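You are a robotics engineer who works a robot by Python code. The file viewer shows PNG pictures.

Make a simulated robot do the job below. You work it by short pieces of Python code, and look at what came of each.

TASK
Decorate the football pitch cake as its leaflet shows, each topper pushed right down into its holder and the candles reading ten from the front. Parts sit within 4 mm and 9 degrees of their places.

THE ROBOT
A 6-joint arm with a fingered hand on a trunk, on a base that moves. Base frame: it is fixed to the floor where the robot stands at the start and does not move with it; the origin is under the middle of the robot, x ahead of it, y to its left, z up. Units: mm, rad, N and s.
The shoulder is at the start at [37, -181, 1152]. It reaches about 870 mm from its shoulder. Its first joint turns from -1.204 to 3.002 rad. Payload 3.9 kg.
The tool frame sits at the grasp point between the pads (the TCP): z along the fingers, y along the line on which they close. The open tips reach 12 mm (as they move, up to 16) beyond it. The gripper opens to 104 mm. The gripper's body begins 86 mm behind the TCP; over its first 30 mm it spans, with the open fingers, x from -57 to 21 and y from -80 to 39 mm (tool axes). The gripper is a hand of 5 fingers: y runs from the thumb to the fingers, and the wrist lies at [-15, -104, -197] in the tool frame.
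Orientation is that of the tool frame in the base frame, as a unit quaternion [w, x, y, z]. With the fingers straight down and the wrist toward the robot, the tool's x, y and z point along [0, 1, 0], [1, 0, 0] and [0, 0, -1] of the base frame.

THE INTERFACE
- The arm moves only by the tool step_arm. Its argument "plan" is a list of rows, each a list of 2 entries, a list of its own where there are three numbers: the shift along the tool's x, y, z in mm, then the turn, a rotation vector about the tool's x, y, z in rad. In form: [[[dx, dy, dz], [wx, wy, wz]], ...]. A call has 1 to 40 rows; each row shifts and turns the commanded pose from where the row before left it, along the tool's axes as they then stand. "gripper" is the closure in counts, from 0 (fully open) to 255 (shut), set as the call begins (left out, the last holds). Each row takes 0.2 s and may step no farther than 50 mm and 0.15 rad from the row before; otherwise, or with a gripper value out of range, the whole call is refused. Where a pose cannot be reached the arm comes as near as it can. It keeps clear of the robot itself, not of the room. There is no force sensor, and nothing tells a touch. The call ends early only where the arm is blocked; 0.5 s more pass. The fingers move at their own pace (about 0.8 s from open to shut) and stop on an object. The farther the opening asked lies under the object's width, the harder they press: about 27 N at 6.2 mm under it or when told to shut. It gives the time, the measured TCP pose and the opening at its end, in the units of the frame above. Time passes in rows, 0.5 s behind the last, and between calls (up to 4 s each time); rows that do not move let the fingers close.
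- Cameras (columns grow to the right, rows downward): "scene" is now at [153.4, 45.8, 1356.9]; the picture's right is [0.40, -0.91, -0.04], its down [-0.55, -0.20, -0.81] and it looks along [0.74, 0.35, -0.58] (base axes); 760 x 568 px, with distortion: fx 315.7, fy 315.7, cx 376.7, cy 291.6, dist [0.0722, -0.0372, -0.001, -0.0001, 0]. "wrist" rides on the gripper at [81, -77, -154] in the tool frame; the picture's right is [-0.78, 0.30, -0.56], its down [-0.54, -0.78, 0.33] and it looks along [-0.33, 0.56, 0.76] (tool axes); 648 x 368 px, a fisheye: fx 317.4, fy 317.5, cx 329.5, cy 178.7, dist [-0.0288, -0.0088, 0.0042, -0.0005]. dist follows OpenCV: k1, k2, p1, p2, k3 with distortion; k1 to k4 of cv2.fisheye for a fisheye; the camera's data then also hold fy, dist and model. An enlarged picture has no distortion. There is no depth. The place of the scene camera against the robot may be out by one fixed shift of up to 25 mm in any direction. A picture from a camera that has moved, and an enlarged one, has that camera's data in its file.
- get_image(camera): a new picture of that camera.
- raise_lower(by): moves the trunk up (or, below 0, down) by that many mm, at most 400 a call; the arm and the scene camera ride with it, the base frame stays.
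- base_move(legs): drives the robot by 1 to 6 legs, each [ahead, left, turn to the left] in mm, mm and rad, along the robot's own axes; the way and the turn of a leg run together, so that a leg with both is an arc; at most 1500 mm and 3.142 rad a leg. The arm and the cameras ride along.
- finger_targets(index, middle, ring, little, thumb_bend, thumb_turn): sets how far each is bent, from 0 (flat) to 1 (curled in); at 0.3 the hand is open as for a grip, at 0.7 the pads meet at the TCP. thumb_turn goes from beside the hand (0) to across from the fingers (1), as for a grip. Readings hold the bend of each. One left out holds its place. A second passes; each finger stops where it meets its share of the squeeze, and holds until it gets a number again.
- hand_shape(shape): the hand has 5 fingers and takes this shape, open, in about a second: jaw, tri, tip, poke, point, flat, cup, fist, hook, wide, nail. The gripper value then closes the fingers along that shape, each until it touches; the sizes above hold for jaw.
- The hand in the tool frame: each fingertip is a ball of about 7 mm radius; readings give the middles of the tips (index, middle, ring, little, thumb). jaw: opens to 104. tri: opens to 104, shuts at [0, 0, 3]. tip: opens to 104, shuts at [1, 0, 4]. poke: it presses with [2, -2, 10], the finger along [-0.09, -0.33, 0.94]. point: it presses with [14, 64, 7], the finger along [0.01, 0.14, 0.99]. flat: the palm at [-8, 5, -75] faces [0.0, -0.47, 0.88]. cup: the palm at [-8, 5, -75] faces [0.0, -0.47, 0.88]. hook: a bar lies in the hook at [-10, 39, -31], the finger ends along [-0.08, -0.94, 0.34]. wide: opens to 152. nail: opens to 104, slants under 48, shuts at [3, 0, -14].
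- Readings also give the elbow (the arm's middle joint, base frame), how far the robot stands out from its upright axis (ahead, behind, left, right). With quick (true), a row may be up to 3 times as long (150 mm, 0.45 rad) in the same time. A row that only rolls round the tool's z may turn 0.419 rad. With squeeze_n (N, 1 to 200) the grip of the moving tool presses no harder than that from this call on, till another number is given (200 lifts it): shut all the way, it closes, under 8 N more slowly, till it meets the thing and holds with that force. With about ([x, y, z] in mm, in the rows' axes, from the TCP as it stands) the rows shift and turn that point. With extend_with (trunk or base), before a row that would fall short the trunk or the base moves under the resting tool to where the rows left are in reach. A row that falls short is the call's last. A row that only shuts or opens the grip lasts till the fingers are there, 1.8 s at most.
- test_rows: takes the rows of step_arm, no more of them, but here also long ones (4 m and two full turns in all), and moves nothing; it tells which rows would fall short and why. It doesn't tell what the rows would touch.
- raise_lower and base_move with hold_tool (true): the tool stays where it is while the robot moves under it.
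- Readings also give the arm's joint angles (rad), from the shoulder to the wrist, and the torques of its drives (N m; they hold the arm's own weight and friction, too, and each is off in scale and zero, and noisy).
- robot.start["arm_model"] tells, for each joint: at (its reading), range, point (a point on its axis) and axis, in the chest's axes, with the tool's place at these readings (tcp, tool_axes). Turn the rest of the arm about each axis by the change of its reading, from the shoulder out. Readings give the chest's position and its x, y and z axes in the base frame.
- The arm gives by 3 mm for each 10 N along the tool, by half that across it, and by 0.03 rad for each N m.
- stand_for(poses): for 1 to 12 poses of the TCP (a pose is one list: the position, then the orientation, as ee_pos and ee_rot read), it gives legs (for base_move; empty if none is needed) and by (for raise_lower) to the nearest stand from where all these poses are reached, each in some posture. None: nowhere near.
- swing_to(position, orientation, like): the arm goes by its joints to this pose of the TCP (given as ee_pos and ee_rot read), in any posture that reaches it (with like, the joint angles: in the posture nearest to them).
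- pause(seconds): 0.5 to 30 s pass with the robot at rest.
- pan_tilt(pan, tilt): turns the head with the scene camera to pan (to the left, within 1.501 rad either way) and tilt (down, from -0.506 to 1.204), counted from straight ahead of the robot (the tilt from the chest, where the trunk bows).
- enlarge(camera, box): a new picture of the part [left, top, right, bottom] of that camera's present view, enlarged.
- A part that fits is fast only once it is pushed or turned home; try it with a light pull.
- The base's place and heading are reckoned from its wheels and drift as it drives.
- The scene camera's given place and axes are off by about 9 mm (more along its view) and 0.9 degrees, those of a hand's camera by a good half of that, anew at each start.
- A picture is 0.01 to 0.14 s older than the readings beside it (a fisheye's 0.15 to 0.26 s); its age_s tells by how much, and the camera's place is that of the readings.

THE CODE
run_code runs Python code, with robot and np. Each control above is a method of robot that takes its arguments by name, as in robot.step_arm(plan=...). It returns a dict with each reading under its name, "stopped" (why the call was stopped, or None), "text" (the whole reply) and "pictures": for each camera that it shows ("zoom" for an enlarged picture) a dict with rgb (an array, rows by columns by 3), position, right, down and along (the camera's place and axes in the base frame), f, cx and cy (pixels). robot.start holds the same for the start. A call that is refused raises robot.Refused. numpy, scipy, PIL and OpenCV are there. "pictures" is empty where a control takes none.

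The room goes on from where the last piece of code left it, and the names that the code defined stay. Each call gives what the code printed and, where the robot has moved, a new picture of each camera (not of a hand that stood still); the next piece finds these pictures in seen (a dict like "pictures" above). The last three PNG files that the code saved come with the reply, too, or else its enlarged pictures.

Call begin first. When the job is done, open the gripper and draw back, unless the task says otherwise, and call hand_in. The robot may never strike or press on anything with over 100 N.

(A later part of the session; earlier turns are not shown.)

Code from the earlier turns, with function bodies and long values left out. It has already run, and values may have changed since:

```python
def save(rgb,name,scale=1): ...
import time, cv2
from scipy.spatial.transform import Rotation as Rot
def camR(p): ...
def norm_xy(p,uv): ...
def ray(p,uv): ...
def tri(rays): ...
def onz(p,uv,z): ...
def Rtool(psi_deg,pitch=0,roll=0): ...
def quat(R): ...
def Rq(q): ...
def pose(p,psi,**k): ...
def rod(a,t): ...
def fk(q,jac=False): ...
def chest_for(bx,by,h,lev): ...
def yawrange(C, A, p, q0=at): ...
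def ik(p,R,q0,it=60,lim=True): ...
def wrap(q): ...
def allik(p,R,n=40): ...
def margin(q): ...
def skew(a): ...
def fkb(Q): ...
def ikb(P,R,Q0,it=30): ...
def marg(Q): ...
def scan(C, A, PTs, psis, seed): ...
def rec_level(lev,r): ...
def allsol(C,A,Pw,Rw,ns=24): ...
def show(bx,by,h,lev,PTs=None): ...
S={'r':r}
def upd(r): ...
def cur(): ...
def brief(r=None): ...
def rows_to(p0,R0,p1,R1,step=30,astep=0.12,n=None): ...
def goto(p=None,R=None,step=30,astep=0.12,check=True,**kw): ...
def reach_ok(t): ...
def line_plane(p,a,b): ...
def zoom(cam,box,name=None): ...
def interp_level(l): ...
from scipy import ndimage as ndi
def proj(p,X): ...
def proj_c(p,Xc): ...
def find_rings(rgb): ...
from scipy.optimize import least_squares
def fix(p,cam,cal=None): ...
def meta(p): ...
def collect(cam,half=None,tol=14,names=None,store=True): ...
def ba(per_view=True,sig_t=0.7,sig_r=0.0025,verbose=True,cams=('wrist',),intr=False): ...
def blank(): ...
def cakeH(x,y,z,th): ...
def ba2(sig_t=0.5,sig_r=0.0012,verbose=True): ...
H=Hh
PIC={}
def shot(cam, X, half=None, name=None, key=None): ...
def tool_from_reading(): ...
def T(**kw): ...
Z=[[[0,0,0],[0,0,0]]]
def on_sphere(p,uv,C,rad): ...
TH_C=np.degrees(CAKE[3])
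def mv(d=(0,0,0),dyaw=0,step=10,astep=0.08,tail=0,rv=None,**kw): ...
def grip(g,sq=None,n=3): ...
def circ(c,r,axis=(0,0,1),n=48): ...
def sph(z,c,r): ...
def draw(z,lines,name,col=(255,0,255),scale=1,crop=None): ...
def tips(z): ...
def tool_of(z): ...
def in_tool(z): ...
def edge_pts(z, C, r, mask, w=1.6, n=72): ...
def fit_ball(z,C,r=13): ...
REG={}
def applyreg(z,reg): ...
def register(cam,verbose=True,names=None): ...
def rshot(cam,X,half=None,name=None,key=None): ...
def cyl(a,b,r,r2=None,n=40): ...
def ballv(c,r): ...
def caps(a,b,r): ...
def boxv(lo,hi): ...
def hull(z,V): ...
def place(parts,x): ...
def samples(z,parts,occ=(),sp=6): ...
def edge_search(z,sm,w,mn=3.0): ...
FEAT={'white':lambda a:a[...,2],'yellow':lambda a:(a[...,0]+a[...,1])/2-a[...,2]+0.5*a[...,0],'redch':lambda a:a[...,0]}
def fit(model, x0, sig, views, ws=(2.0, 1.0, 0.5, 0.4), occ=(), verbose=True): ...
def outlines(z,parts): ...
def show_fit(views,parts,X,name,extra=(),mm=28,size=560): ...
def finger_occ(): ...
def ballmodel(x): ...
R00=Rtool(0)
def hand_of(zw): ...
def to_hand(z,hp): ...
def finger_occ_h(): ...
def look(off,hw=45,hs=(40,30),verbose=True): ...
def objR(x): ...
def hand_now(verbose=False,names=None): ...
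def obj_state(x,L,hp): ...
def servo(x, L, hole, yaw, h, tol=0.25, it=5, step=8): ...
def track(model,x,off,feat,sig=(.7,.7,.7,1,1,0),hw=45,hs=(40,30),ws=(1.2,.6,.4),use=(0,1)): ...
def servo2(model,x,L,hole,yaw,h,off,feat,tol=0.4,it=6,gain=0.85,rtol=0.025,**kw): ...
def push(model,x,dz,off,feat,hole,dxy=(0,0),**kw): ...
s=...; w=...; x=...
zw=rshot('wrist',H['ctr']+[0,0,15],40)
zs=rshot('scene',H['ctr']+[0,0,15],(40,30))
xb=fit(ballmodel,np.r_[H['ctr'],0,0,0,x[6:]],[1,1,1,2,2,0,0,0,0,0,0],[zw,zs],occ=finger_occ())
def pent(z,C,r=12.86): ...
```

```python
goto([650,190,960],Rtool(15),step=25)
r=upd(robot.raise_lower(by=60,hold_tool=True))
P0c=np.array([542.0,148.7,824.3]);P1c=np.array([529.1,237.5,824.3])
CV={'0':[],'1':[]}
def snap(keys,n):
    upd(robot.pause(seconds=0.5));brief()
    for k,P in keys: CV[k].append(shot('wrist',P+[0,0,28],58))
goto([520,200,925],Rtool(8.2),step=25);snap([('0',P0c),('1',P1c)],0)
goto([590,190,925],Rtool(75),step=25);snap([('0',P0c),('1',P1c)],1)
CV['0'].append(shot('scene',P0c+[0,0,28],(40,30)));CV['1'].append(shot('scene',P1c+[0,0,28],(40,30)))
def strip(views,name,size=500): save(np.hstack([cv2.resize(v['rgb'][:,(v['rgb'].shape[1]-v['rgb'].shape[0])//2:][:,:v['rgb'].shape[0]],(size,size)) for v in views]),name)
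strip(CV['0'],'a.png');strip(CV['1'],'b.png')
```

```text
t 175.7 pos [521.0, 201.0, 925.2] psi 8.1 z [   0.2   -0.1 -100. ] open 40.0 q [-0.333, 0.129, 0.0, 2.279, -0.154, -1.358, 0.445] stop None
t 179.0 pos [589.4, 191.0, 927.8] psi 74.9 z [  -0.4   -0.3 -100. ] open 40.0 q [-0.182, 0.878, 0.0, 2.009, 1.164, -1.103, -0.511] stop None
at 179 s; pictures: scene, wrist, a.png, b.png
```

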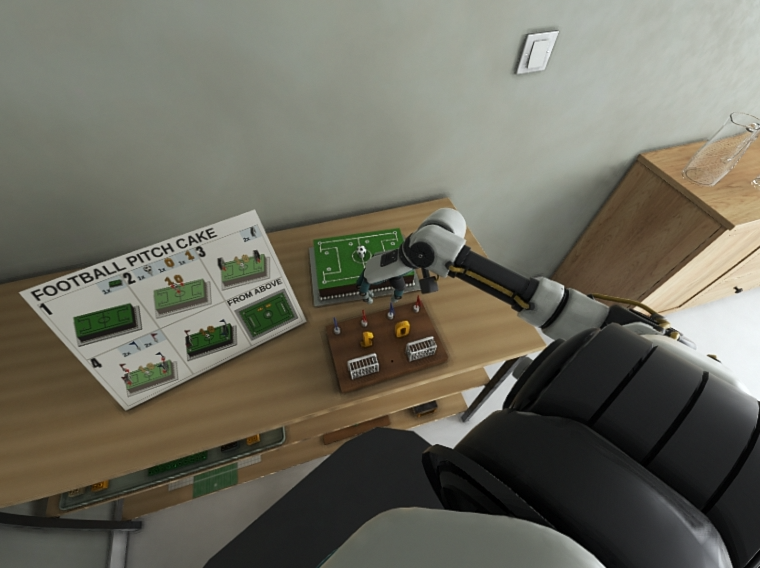

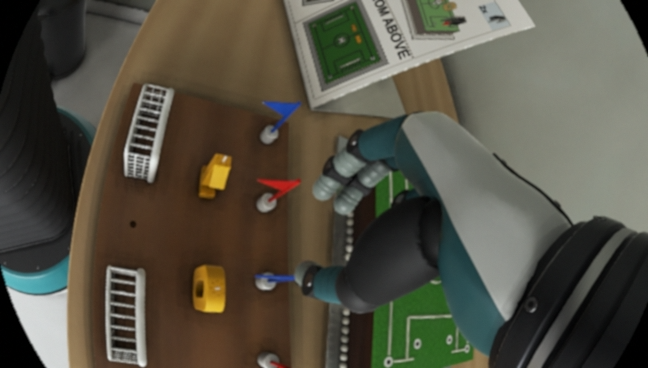

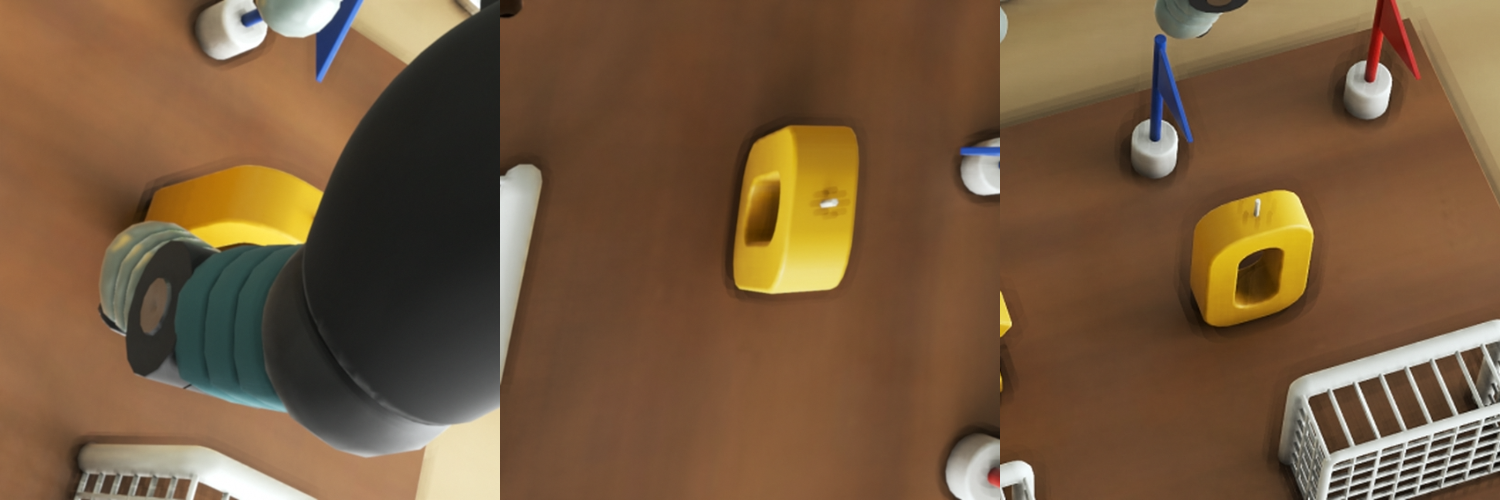

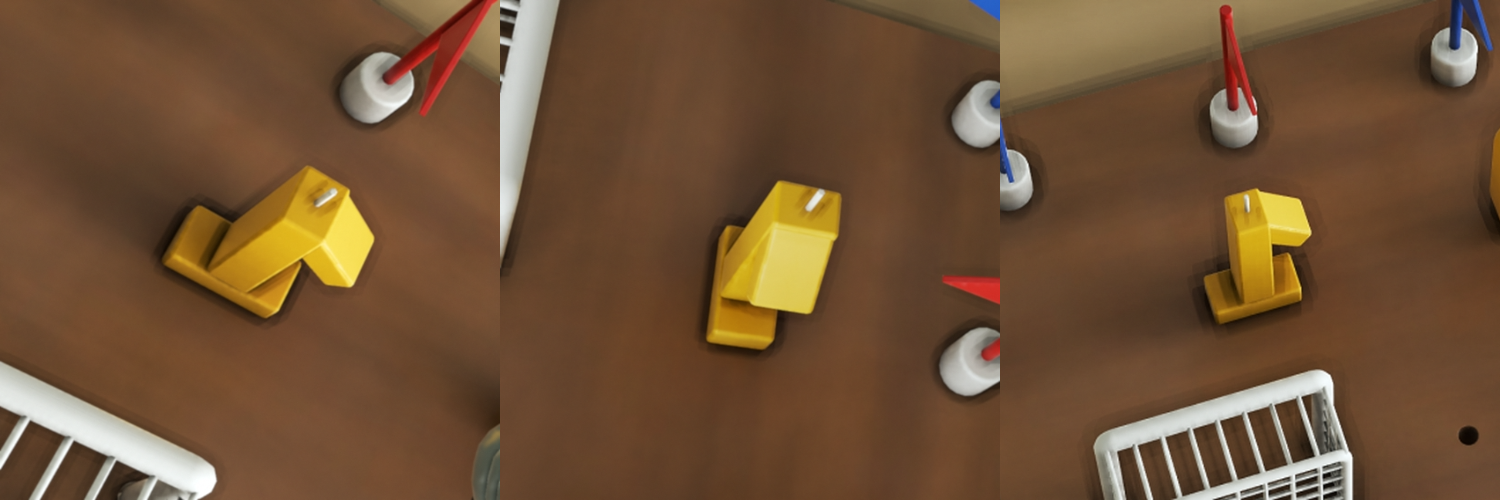

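```python
def fit(model,x0,sig,views,ws=(2.0,1.0,0.5,0.4),occ=(),verbose=True,vsig=0,xinit=None):
    x0=np.array(x0,float);sig=np.array(sig,float);free=sig>0;x=x0.copy() if xinit is None else np.array(xinit,float);nf=free.sum()
    sh=np.zeros((len(views),2));vv=list(views)
    for wmm in ws:
        parts=model(x);E=[]
        for vi,z0 in enumerate(views):
            ppm=z0['f']/((parts[0].mean(0)-z0['position'])@z0['along'])
            key='_f'+str(z0.get('feat'))
            if key not in z0:
                a=z0['rgb'].astype(float);z0[key]=a if z0.get('feat') is None else FEAT[z0['feat']](a)[...,None]
            z=dict(z0);z['cx']=z0['cx']+sh[vi,0]*ppm;z['cy']=z0['cy']+sh[vi,1]*ppm
            es=edge_search(z,samples(z,parts,z0.get('occ',occ),sp=max(3,ppm*0.7)),max(2.0,wmm*ppm))
            off=np.cumsum([0]+[len(V) for V in parts])
            if es:E.append((z0,np.array([off[e[0]]+e[1] for e in es]),np.array([off[e[0]]+e[2] for e in es]),np.array([e[3] for e in es])[:,None],np.array([e[4] for e in es]),np.array([e[5] for e in es]),ppm,vi))
        def res(y):
            xx=x.copy();xx[free]=y[:nf];V=np.concatenate(model(xx));o=[];s_=y[nf:].reshape(-1,2) if vsig else sh
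            for z,I,J,t,N,Q,ppm,vi in E:o.append((((proj(z,V[I])*(1-t)+proj(z,V[J])*t)+s_[vi]*ppm-Q)*N).sum(1)/ppm/(0.12 if z['cam']=='wrist' else 0.2))
            o=np.concatenate(o);fs=max(1,wmm*2);o=np.sign(o)*fs*np.sqrt(np.log1p((o/fs)**2))
            return np.r_[o,(y[:nf]-x0[free])/sig[free],y[nf:]/vsig if vsig else []]
        s=least_squares(res,np.r_[x[free],sh.ravel() if vsig else []],x_scale=1.0,max_nfev=30);x[free]=s.x[:nf]
        if vsig:sh=s.x[nf:].reshape(-1,2)
    sd=np.zeros(len(x));sd[free]=np.sqrt(np.diag(np.linalg.pinv(s.jac.T@s.jac)))[:nf]
    n=sum(len(e[1]) for e in E);S['inl']=np.mean(np.abs(s.fun[:n])<1.27);S['sd']=sd
    S['shifted']=[]
    for vi,z0 in enumerate(views):
        ppm=z0['f']/((parts[0].mean(0)-z0['position'])@z0['along']);z=dict(z0);z['cx']=z0['cx']+sh[vi,0]*ppm;z['cy']=z0['cy']+sh[vi,1]*ppm;S['shifted'].append(z)
    if verbose:print('fit',x,'sd',sd,'n',[len(e[1]) for e in E],'inl %.2f'%S['inl'],sh.ravel() if vsig else '')
    return x
def extrude(P,t): P=np.array(P,float);return np.r_[np.c_[np.full(len(P),-t/2),P],np.c_[np.full(len(P),t/2),P]]
def rrect(W,Hh,ry,rz):
    o=[]
    for cy,cz,a0 in((W/2-ry,Hh-rz,0),(-W/2+ry,Hh-rz,90),(-W/2+ry,rz,180),(W/2-ry,rz,270)):
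        for a in np.radians(a0+np.linspace(0,90,8)):o.append((cy+ry*np.cos(a),cz+rz*np.sin(a)))
    return o
def zeromodel(x): # pose6,t,W,H,ry,rz,pinlen
    return place([extrude(rrect(x[7],x[8],x[9],x[10]),x[6]),cyl((0,0,0),(0,0,-x[11]),2)],x)
def onemodel(x): # pose6,t,Wb,hb,ws,H,(flag y1,z1,y2,z2,z3),pinlen ; flag toward +y
    t=x[6];return place([boxv((-t/2,-x[9]/2,x[8]),(t/2,x[9]/2,x[10])),boxv((-t/2,-x[7]/2,0),(t/2,x[7]/2,x[8])),
      extrude([(x[9]/2-1,x[10]-0.5),(x[11],x[12]),(x[13],x[14]),(x[9]/2-1,x[15])],t-0.5),cyl((0,0,0),(0,0,-x[16]),2)],x)
FEAT['ylw']=lambda a:a[...,0]+a[...,1]-1.6*a[...,2]
v0=[CV['0'][1],CV['0'][2],PIC['w2'],PIC['w4'],PIC['s_board']];v1=CV['1']+[PIC['w3'],PIC['w4'],PIC['w2']]
for z in v0+v1:z['feat']='ylw'
X0=fit(zeromodel,np.r_[P0c,0,0,8.2,14,33,53,10,10,0.1],[1,1,1,1,1,3,1,2,2,3,3,0],v0,vsig=0.5,ws=(2,1.5,1,.5,.4))
show_fit(S['shifted'][:4],zeromodel(X0),P0c+[0,0,28],'a.png',mm=35,size=420)
X1=fit(onemodel,np.r_[P1c,0,0,188.2,14,27,8,11,53,19,43,15,35,40,0.1],[1,1,1,1,1,3,1,2,2,1,2,3,3,3,3,3,0],v1,vsig=0.5,ws=(2,1.5,1,.5,.4))
show_fit(S['shifted'][:4],onemodel(X1),P1c+[0,0,28],'b.png',mm=35,size=420)
```

```text
fit [541.43 148.83 826.11   0.14   0.23   8.29  12.28  31.57  51.44  11.95  10.38   0.1 ] sd [0.23 0.17 0.33 0.07 0.06 0.07 0.05 0.04 0.16 0.27 0.18 0.  ] n [161, 160, 85, 105, 93] inl 0.97 [-0.06  0.29 -0.02  0.86 -0.95 -0.55 -0.05 -0.14 -0.04  0.84]
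fit [528.58 237.83 824.82   0.01   0.28 188.34  12.16  25.54   8.09   9.6   50.95  16.69  38.36  12.83  33.41  40.26   0.1 ] sd [0.21 0.17 0.38 0.06 0.05 0.07 0.03 0.05 0.11 0.07 0.14 0.04 0.11 0.14 0.16 0.24 0.  ] n [173, 147, 171, 91, 77, 95] inl 0.95 [-0.01  0.    0.1   0.27 -0.14  0.55 -0.76  0.72  0.43  0.04 -0.26 -0.57]
at 179 s; pictures: a.png, b.png
```

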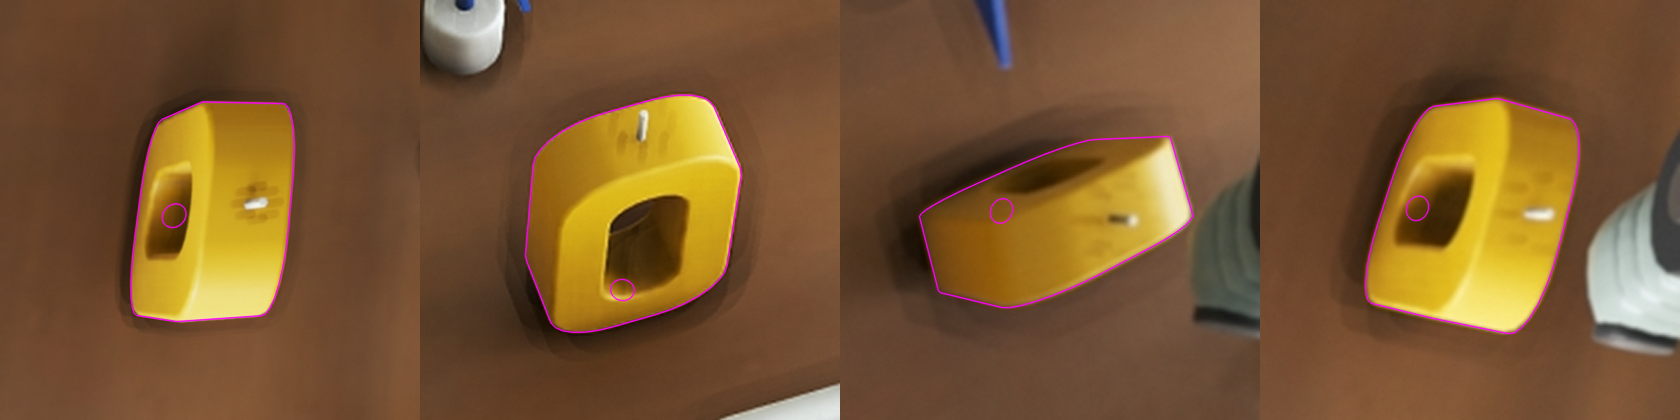

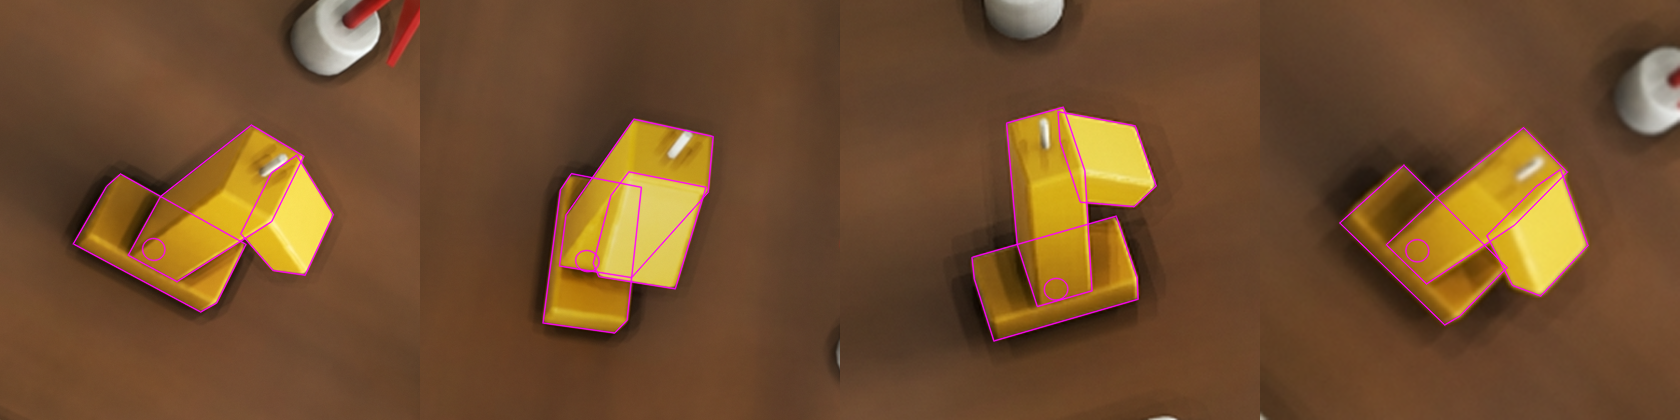

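```python
goto([600,200,960],Rtool(75));grip(205,n=4);upd(robot.pause(seconds=1))
p,R=cur()
zw=shot('wrist',p+R@[0,0,-22],80,'a.png');zs=shot('scene',p+R@[0,0,-30],(48,36),'b.png')
hp=hand_of(zw);HW=to_hand(zw,hp);HS=to_hand(zs,hp);print(S['r']['fingertips'])
```

```text
grip 20.8 [[7.7, 16.4, 3.7], [-9.1, 16.8, 3.5], [-24.7, -6.3, -56.6], [-35.9, -7.8, -62.4], [-0.1, -15.8, 1.7]] None
[[9.1, 16.9, 3.5], [-8.3, 17.4, 4.4], [-24.4, -7.4, -55.8], [-35.9, -7.8, -62.4], [0.6, -17.8, 3.1]]
at 183 s; pictures: scene, wrist, a.png, b.png
```

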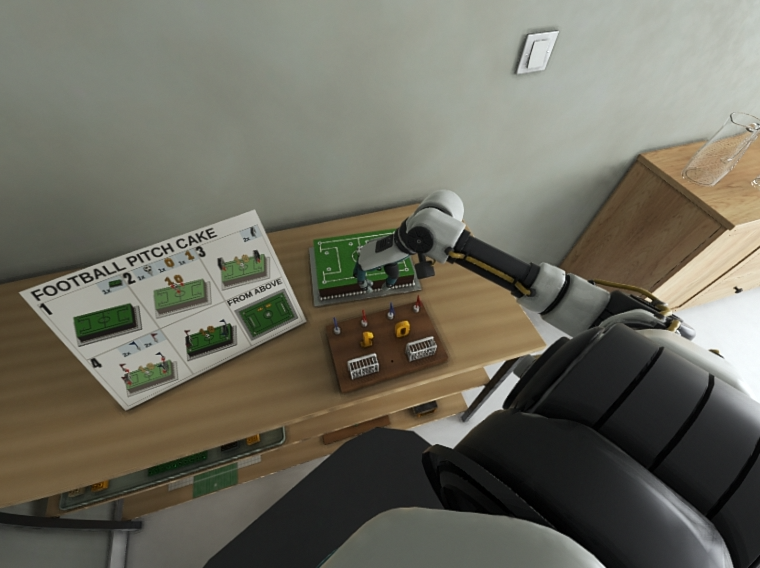

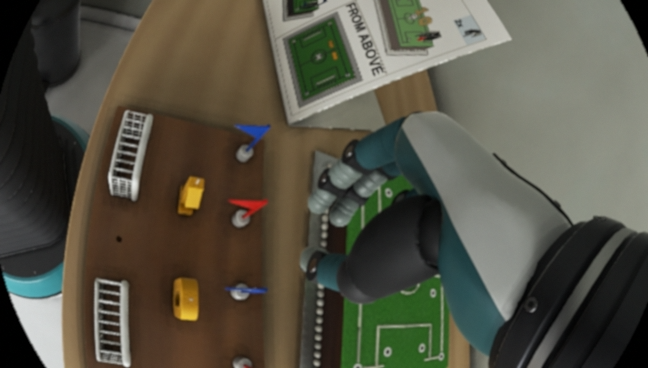

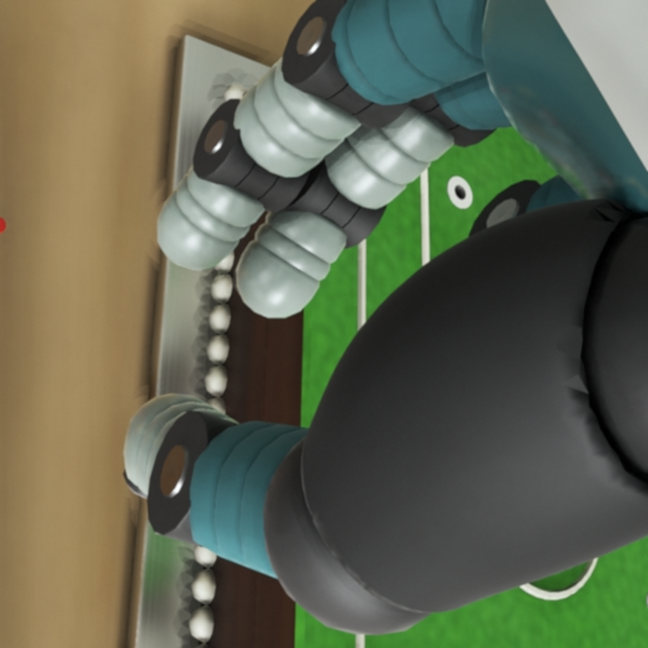

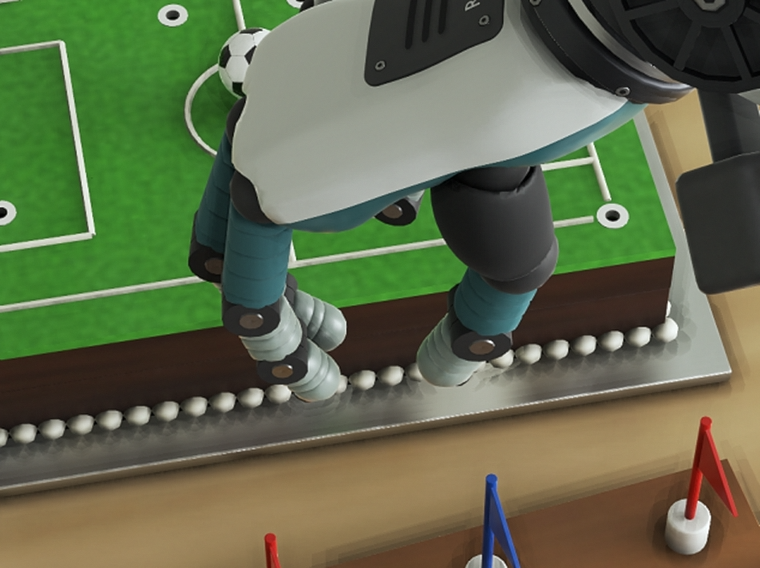

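```python
for n,a,b in[('idx tip',(197,230),(318,381)),('mid tip',(277,279),(327,327)),('idx DIP cap',(214,138),(283,372)),('idx PIP cap',(311,36),(251,321)),('thumb IP cap',(174,470),(482,347)),('thumb tip',(170,440),(442,365)),('ring DIP cap',(503,212),(398,211)),('thumb MCP',(365,535),(515,255))]:
    X,e=tri([ray(HW,a),ray(HS,b)]);print(n,R00.T@X,np.round(e,1))
```

```text
idx tip [ 8.26 16.32  4.89] [0.3 0.3]
mid tip [-8.4  15.5   2.32] [0.2 0.2]
idx DIP cap [16.77 24.61 -9.  ] [0.3 0.3]
idx PIP cap [ 18.6   32.3  -33.66] [0.3 0.3]
thumb IP cap [  7.94 -29.39 -16.17] [0.3 0.3]
thumb tip [ -0.17 -18.1    4.57] [0.1 0.1]
ring DIP cap [  7.18  -5.58 -70.3 ] [0.5 0.5]
thumb MCP [ -2.46 -36.22 -45.35] [0.3 0.3]
at 183 s; pictures: none, as the robot has not moved
```

```python
def finger_occ_h():
    ft=np.array(S['r']['fingertips']);o=[]
    def link(a,ra,b,rb):return np.r_[ballv(R00@a,ra)[::3],ballv(R00@b,rb)[::3]]
    for i in(0,1):
        if ft[i][2]>-20:
            o.append(link(ft[i],8,ft[i]+[0.5,8,-13],10));o.append(link(ft[i]+[0.5,8,-13],10,ft[i]+[1.5,15,-38],11.5))
    t=ft[4];o.append(link(t,8.5,t+[-1,-11.5,-19],12.5));o.append(link(t+[-1,-11.5,-19],12.5,t+[-2.5,-17,-48],16));o.append(link(t+[-2.5,-17,-48],17,np.array([-5,-35,-90]),22))
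    return o
def world_occ(hp): return [V@hp[1].T+hp[0] for V in finger_occ_h()]
def see_world(model,X,off,feat,sig=(1,1,.3,.3,.3,1),hw=58,name='a.png',ws=(1.5,1,.5,.4),mm=35):
    upd(robot.pause(seconds=0.5));c=X[:3]+np.array(off)
    z=shot('wrist',c,hw);z['feat']=feat;hp=hand_of(z);sg=np.zeros(len(X));sg[:6]=sig
    x=fit(model,X,sg,[z],occ=world_occ(hp),ws=ws,verbose=False)
    o=hp[1].T@(x[:3]-hp[0]);Rr=hp[1].T@objR(x)
    print('world',x[:6],'inl %.2f'%S['inl'],'in hand',o,'yaw %.1f'%np.degrees(np.arctan2(Rr[1,0],Rr[0,0])),'tilt',Rr[:2,2]*57.3)
    if name:show_fit([z],model(x),c,name,mm=mm)
    return x,hp,o
grip(213,n=3)
Rg=Rtool(8.3);Gg=Rg@R00.T
want=np.array([0.3,2.5,-(46.8+3.7)])   # candle origin in the hand frame at the grip
goto(X0[:3]-Gg@want+[0,0,50],Rg,step=25)
goto(X0[:3]-Gg@want+[0,0,17],Rg,step=10);brief();print(S['r']['fingertips'])
x,hp,o=see_world(zeromodel,X0,[0,0,28],'ylw')
```

```text
grip 15.9 [[8.0, 14.9, 3.4], [-9.6, 14.8, 4.0], [-25.0, -6.9, -56.0], [-35.9, -7.8, -62.4], [-0.2, -17.7, 2.7]] None
t 188.0 pos [542.9, 147.5, 893.4] psi 8.4 z [  -0.1   -0.2 -100. ] open 15.7 q [-0.461, 0.471, 0.0, 2.178, 0.016, -1.148, 0.705] stop None
[[8.0, 14.9, 3.4], [-9.6, 14.8, 4.0], [-25.0, -6.9, -56.0], [-35.9, -7.8, -62.4], [-0.2, -17.7, 2.7]]
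world [540.9  150.67 825.41   0.47   0.19   8.34] inl 0.99 in hand [ -1.72   2.76 -68.01] yaw -0.1 tilt [-0.01 -0.37]
at 188 s; pictures: scene, wrist, a.png
```

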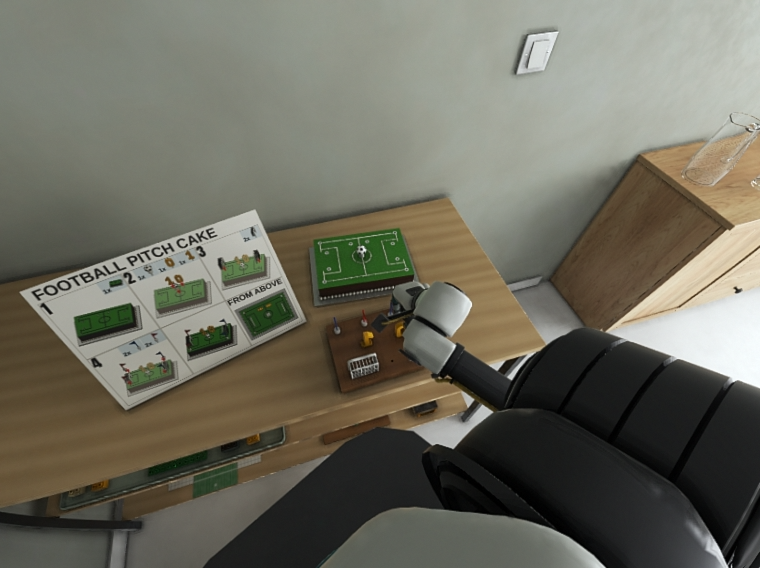

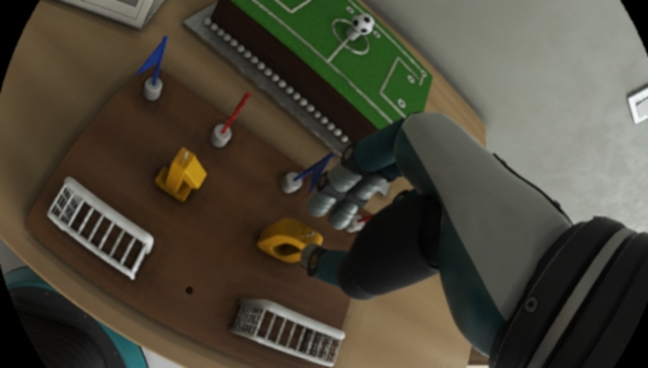

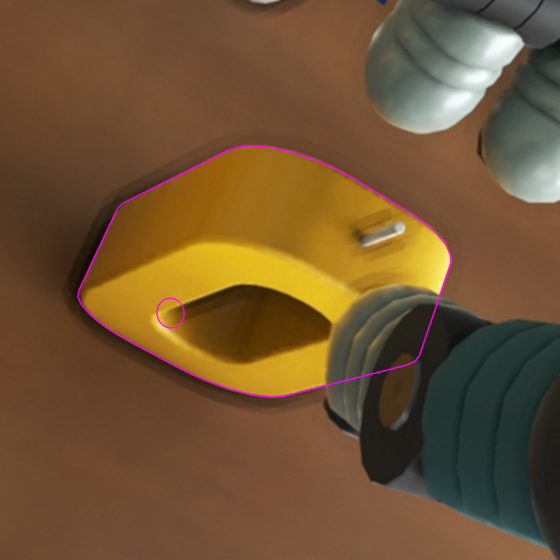

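```python
def adjust(o,want,hp,**kw): return mv(hp[1]@(o-np.array(want)),**kw)
adjust(o,[-0.3,2.5,-64],hp,step=3,tail=1)
x,hp,o=see_world(zeromodel,X0,[0,0,28],'ylw',name=None)
adjust(o,[-0.3,2.5,-50.5],hp,step=3,tail=1)
x,hp,o=see_world(zeromodel,X0,[0,0,28],'ylw',mm=45);print(S['r']['fingertips'])
```

```text
world [540.3  148.6  825.22   0.3    0.04   8.33] inl 0.99 in hand [  0.39   3.06 -64.86] yaw -0.1 tilt [-0.12 -0.29]
world [540.28 149.38 825.18   0.3   -0.95   8.29] inl 0.98 in hand [  0.55   1.72 -49.31] yaw -0.1 tilt [-1.07 -0.13]
[[8.0, 14.9, 3.4], [-9.6, 14.8, 4.0], [-25.0, -6.9, -56.0], [-35.9, -7.8, -62.4], [-0.2, -17.7, 2.7]]
at 192 s; pictures: scene, wrist, a.png
```

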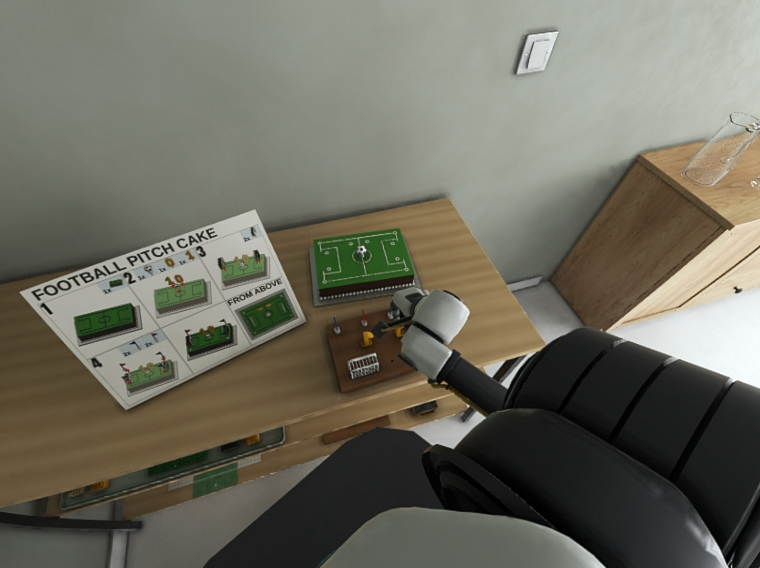

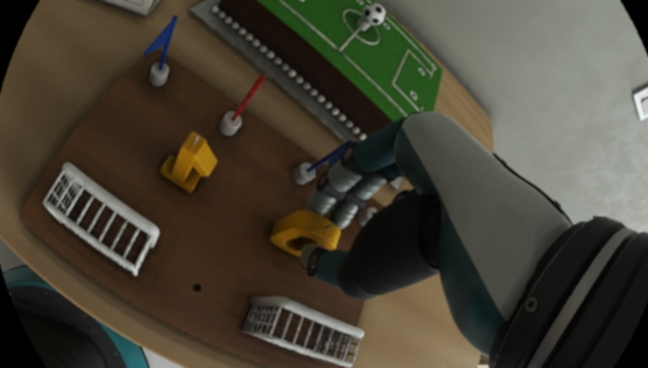

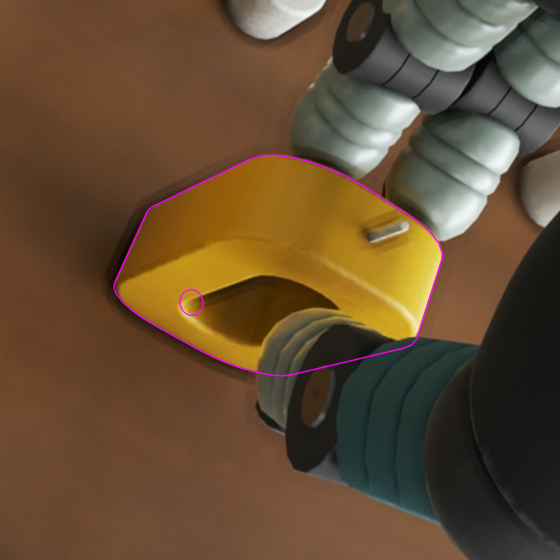

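```python
mv(hp[1]@[0.5,0,0.5],tail=1)
grip(255,14,n=5)
x,hp,o=see_world(zeromodel,X0,[0,0,28],'ylw',sig=(1,1,.5,1,1,2),name='a.png',mm=45);print(S['r']['fingertips'])
```

```text
grip 7.7 [[9.5, 10.8, 4.1], [-8.1, 11.7, 4.7], [-25.0, -6.4, -64.3], [-35.6, -6.9, -68.7], [0.4, -12.4, 3.7]] None
world [540.01 148.79 825.27  -0.17  -0.89  10.47] inl 0.98 in hand [ -1.16   2.19 -49.89] yaw 2.1 tilt [-0.94  0.29]
[[9.5, 10.8, 4.1], [-8.1, 11.7, 4.7], [-24.9, -5.2, -65.1], [-37.5, -5.7, -69.7], [0.4, -12.4, 3.7]]
at 194 s; pictures: scene, wrist, a.png
```

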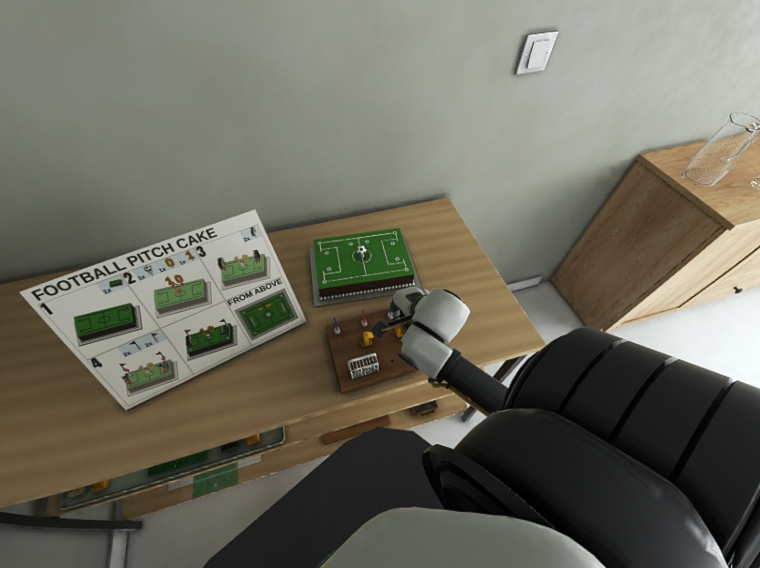

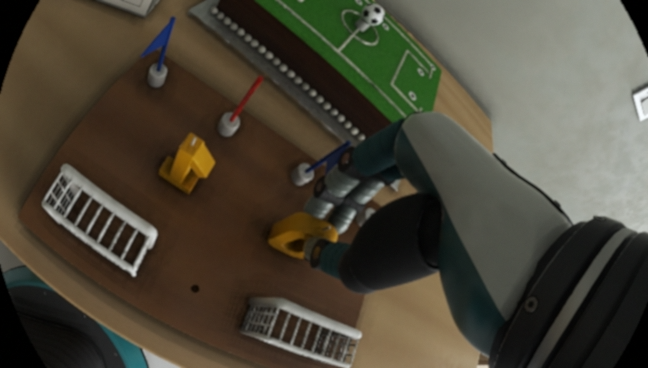

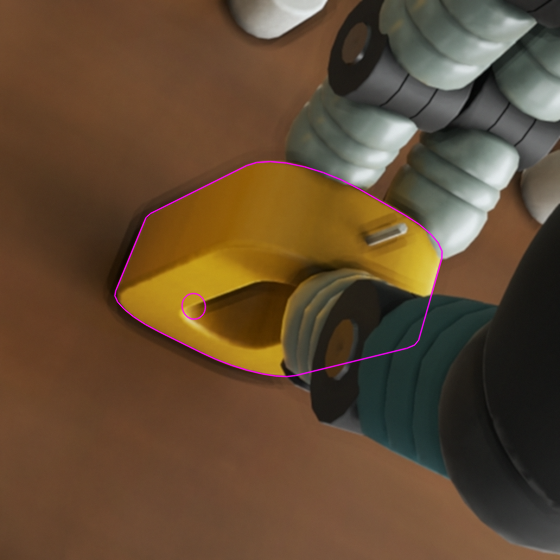

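```python
def hand_x(x,hp):
    y=x.copy();y[:3]=hp[1].T@(x[:3]-hp[0]);Rr=hp[1].T@objR(x);a=Rr[:,2]
    rv=np.cross([0,0,1],a);rv=rv/max(np.linalg.norm(rv),1e-12)*np.arccos(min(1,a[2]));y[3:5]=np.degrees(rv[:2])
    Rz=Rot.from_rotvec(rv).as_matrix().T@Rr;y[5]=np.degrees(np.arctan2(Rz[1,0],Rz[0,0]));return y
XH=hand_x(x,hp);XH[11]=17
def see_hand(model,X,off,feat,sig=(1,1,1,2,2,2),hw=58,name='a.png',ws=(2,1,.5,.4),mm=45):
    upd(robot.pause(seconds=0.5));p,R=cur();z=shot('wrist',p+R@R00.T@np.array(off,float),hw);z['feat']=feat;z=to_hand(z,hand_of(z));sg=np.zeros(len(X));sg[:6]=sig
    x=fit(model,X,sg,[z],occ=finger_occ_h(),ws=ws,verbose=False);print('hand',x[:6],'inl %.2f'%S['inl'])
    if name:show_fit([z],model(x),off,name,mm=mm)
    return x
mv([0,0,24],step=3,tail=1)
XH=see_hand(zeromodel,XH,[0,0,-25],'ylw')
```

```text
hand [ -1.96   2.37 -50.02  -0.24   0.01   1.34] inl 0.94
at 197 s; pictures: scene, wrist, a.png
```

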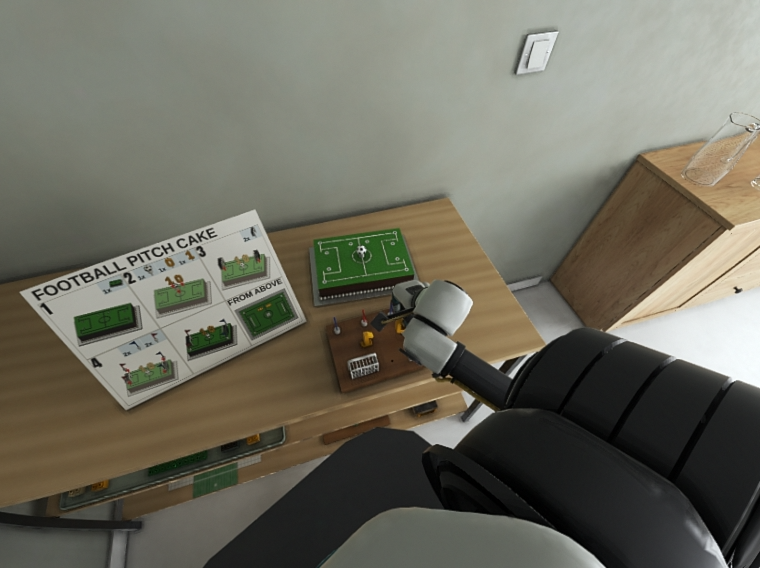

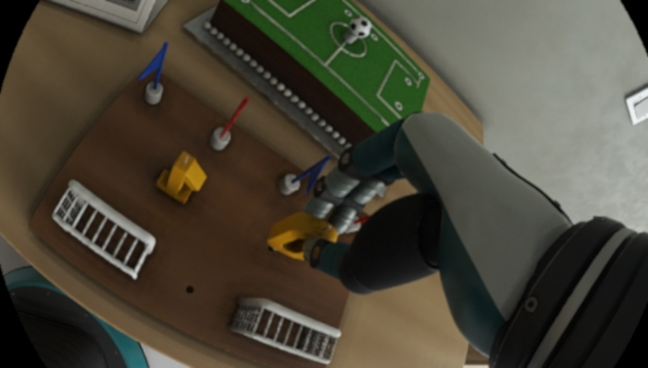

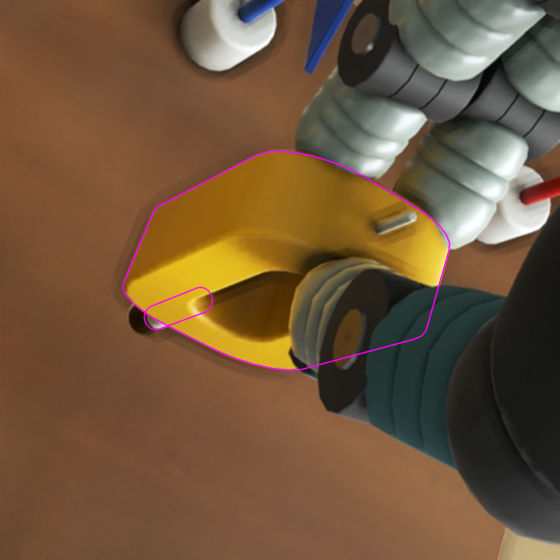

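```python
goto([545,150,985],Rg,step=20)
goto([720,170,985],Rtool(0),step=25)
r=upd(robot.raise_lower(by=-60,hold_tool=True));brief()
goto([H['c0'][0],H['c0'][1]-15,985],Rtool(0),step=25)
goto([H['c0'][0],H['c0'][1]-15,940],Rtool(0),step=15);brief()
FEAT['rg']=lambda a:a[...,0]*1.5-a[...,1]*0.5
XH=see_hand(zeromodel,XH,[0,0,-25],'rg',name=None)
OFF=[0,0,-36]
XH,w,s,hp=track(zeromodel,XH,OFF,'rg',hw=58,hs=(48,36));print(XH,S['inl'],S['sd'][:6],REG)
show_fit([w,s],zeromodel(XH),OFF,'a.png',mm=42,size=640)
```

```text
t 203.3 pos [721.1, 171.1, 985.4] psi -0.1 z [   0.     0.6 -100. ] open 7.6 q [0.283, 0.552, 0.0, 1.923, 0.223, -1.616, 0.607] stop None
t 206.0 pos [838.6, 176.7, 939.1] psi -0.0 z [  -0.1   -0.4 -100. ] open 6.7 q [0.613, 0.422, 0.0, 1.274, 0.119, -1.293, 0.384] stop None
hand [ -2.36   0.86 -49.65  -1.86  -0.14   0.65] inl 0.95
[ -1.84   0.42 -51.22  -1.68   0.26   0.65  12.28  31.57  51.44  11.95  10.38  17.  ] 0.9339622641509434 [0.06 0.05 0.14 0.12 0.11 0.  ] {'wrist': array([-0.16, -0.23,  0.92, -0.  , -0.  ,  0.  ]), 'scene': array([-0.15,  0.02,  0.03, -0.  , -0.  ,  0.  ])}
at 207 s; pictures: scene, wrist, a.png
```

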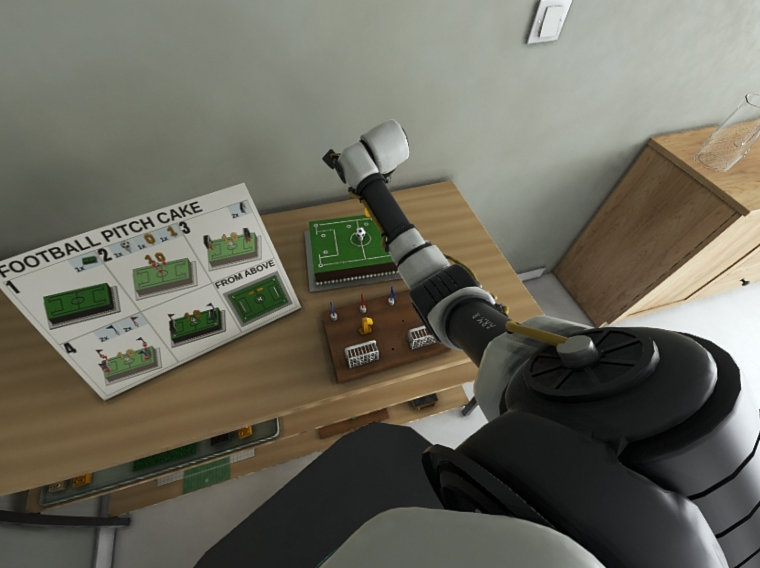

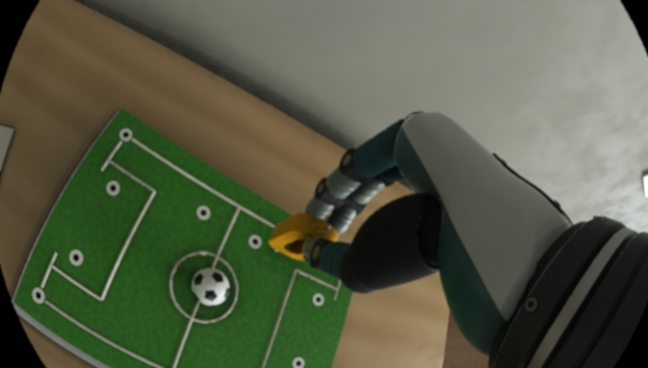

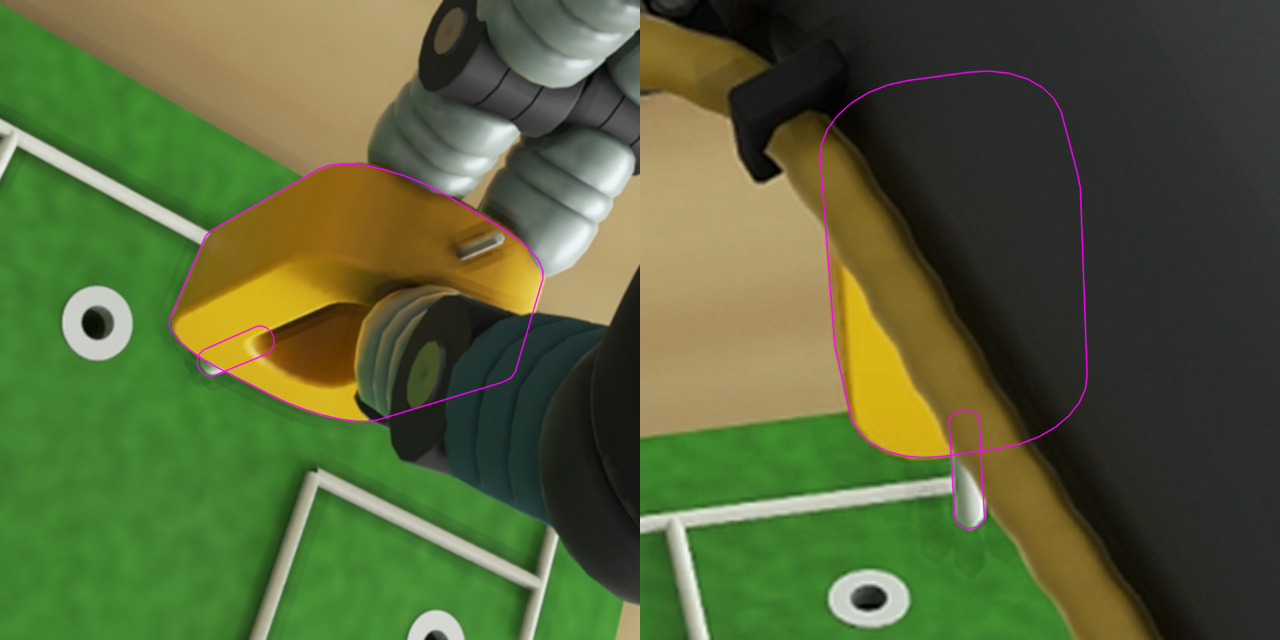

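```python
KW=dict(hw=58,hs=(48,36),sig=(.8,.8,.8,1,1,1))
ok,XH,w,s,hp=servo2(zeromodel,XH,17.6,H['c0'],TH_C,6,OFF,'rg',tol=1.0,it=3,**KW)
ok,XH,w,s,hp=servo2(zeromodel,XH,17.6,H['c0'],TH_C,1.8,OFF,'rg',tol=0.45,it=6,**KW)
def holeline(hp,h): return ((hp[1].T@(circ(h,2.5)-hp[0]).T).T,(0,255,255))
show_fit([w,s],zeromodel(XH),[0,0,-52],'a.png',mm=28,extra=[holeline(hp,H['c0'])])
if ok:
    z0=hp[0][2];mv([0,0,-7],step=1.5,tail=1);XH[11]=11
    XH,w,s,hp=track(zeromodel,XH,OFF,'rg',**KW);o,Ro,tip=obj_state(XH,17.6,hp);print('hand dz',hp[0][2]-z0,'x',XH[:6],'tip',tip-H['c0'],'axis',Ro[:,2]*57.3)
    show_fit([w,s],zeromodel(XH),[0,0,-52],'b.png',mm=28,extra=[holeline(hp,H['c0'])])
```

```text
tip err [ 2.13 13.74 -7.99] rot err [ 1.7  -0.19  1.06] x [ -1.76   0.39 -51.42  -1.55   0.31   0.48]
 tip err [ 0.76 -0.05 -0.11] rot err [-0.5   0.06 -2.21] x [ -2.3    0.63 -51.37  -1.24   0.2    2.98]
 tip err [ 0.86 -1.15 -0.17] rot err [-0.66 -0.22  0.45] x [ -2.54   1.45 -51.25  -0.6    0.33   2.33]
 tip err [ 0.59 -0.56 -0.73] rot err [-0.54 -0.66  0.1 ] x [ -2.03   2.21 -51.71  -0.73   0.75   2.66]
 tip err [ 0.53 -2.7  -5.79] rot err [-2.52  0.07  0.7 ] x [ -2.27   3.72 -50.94   1.26   0.06   2.07]
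 tip err [-0.72 -0.44  0.57] rot err [-0.47 -0.19  0.25] x [ -2.17   3.77 -51.24   1.79   0.6    2.05]
 tip err [-0.37  2.18 -0.2 ] rot err [ 0.06 -0.85  2.51] x [ -2.     2.57 -51.     1.24   1.21  -0.21]
 tip err [-0.95 -0.36  0.32] rot err [0.46 0.7  0.21] x [ -1.62   2.11 -51.93   0.52   0.65  -0.46]
 tip err [-0.23  1.43 -0.  ] rot err [ 1.17  1.43 -0.84] x [ -1.87   1.81 -51.44  -0.18  -0.09   0.62]
 tip err [ 0.34  0.38 -0.31] rot err [ 0.25  0.09 -0.05] x [ -1.9    1.82 -51.29  -0.28  -0.2    0.54]
 tip err [-0.83 -0.54 -0.06] rot err [ 0.12  0.   -0.04] x [ -1.8    1.76 -51.61  -0.17  -0.11   0.51]
at 219 s; pictures: scene, wrist, a.png
```

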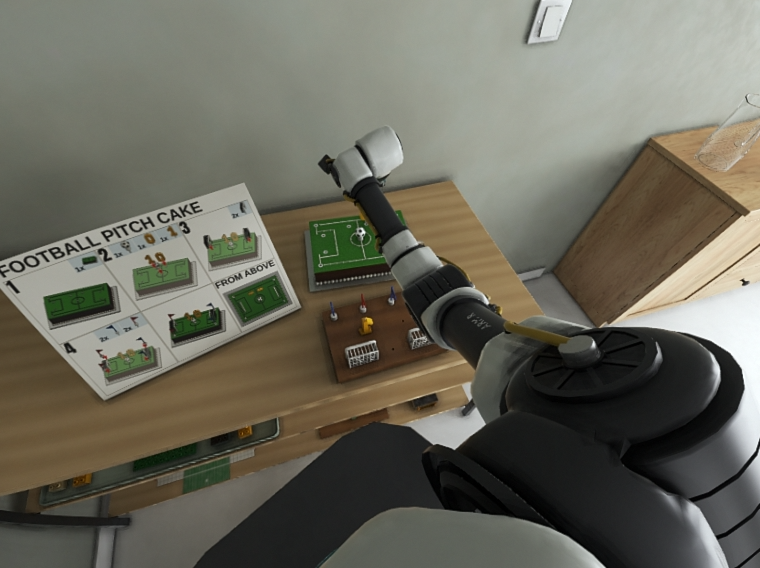

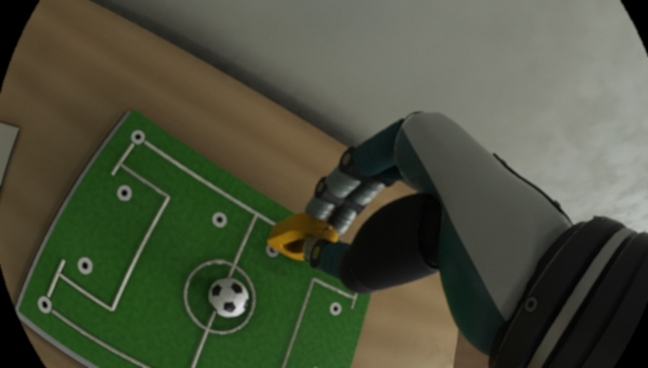

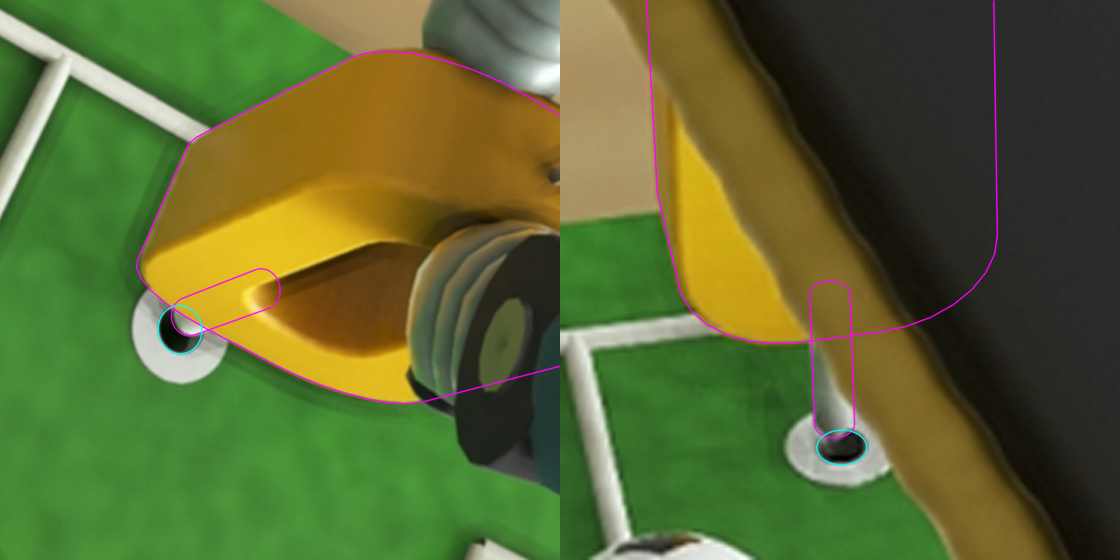

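```python
def st(tag):
    global XH,w,s,hp
    XH,w,s,hp=track(zeromodel,XH,OFF,'rg',**KW);o,Ro,tip=obj_state(XH,17.6,hp)
    print(tag,S['r']['time'],'hand',hp[0],'ee',S['r']['ee_pos'],'x',XH[:6],'tip',tip-H['c0'],S['r']['opening'],S['r']['bend'])
st('start')
for i in range(3):
    upd(robot.step_arm(plan=Z*2));st('zero')
for i in range(3):
    upd(robot.pause(seconds=1.5));st('pause')
blank()
```

```text
start 219.9 hand [841.38 189.77 927.14] ee [841.6, 190.0, 926.3] x [ -1.68   1.78 -51.89  -0.01   0.04   0.59] tip [0.76 0.53 1.38] 7.3 [0.67, 0.67, 1.0, 1.0, 0.67, 1.0]
zero 220.9 hand [840.8  189.73 927.12] ee [841.8, 189.9, 926.5] x [ -1.79   1.86 -51.52  -0.08  -0.06   0.57] tip [0.17 0.51 1.73] 7.3 [0.67, 0.67, 1.0, 1.0, 0.67, 1.0]
zero 222.0 hand [840.79 189.8  927.09] ee [841.7, 189.9, 926.5] x [ -1.65   2.29 -51.35   0.02  -0.71   1.29] tip [0.46 1.03 1.86] 7.4 [0.68, 0.67, 1.0, 1.0, 0.67, 1.0]
zero 223.0 hand [840.79 189.79 927.1 ] ee [841.8, 190.0, 926.5] x [ -1.64   2.3  -51.41   0.13  -0.59   1.32] tip [0.43 1.07 1.82] 7.4 [0.68, 0.67, 1.0, 1.0, 0.67, 1.0]
pause 225.0 hand [840.78 189.79 927.12] ee [841.8, 189.9, 926.5] x [ -1.36   2.4  -51.51   0.43  -0.59   0.77] tip [0.71 1.27 1.73] 6.9 [0.68, 0.67, 1.0, 1.0, 0.67, 1.0]
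pause 227.0 hand [840.79 189.8  927.1 ] ee [841.7, 189.9, 926.5] x [ -1.35   2.38 -51.53   0.37  -0.63   0.74] tip [0.74 1.23 1.69] 6.9 [0.68, 0.67, 1.0, 1.0, 0.67, 1.0]
pause 229.1 hand [840.78 189.79 927.11] ee [841.7, 189.9, 926.5] x [ -1.34   1.53 -51.51  -0.43  -0.67  -0.25] tip [0.78 0.13 1.73] 6.9 [0.67, 0.68, 1.0, 1.0, 0.67, 1.0]
at 229 s; pictures: scene, wrist
```

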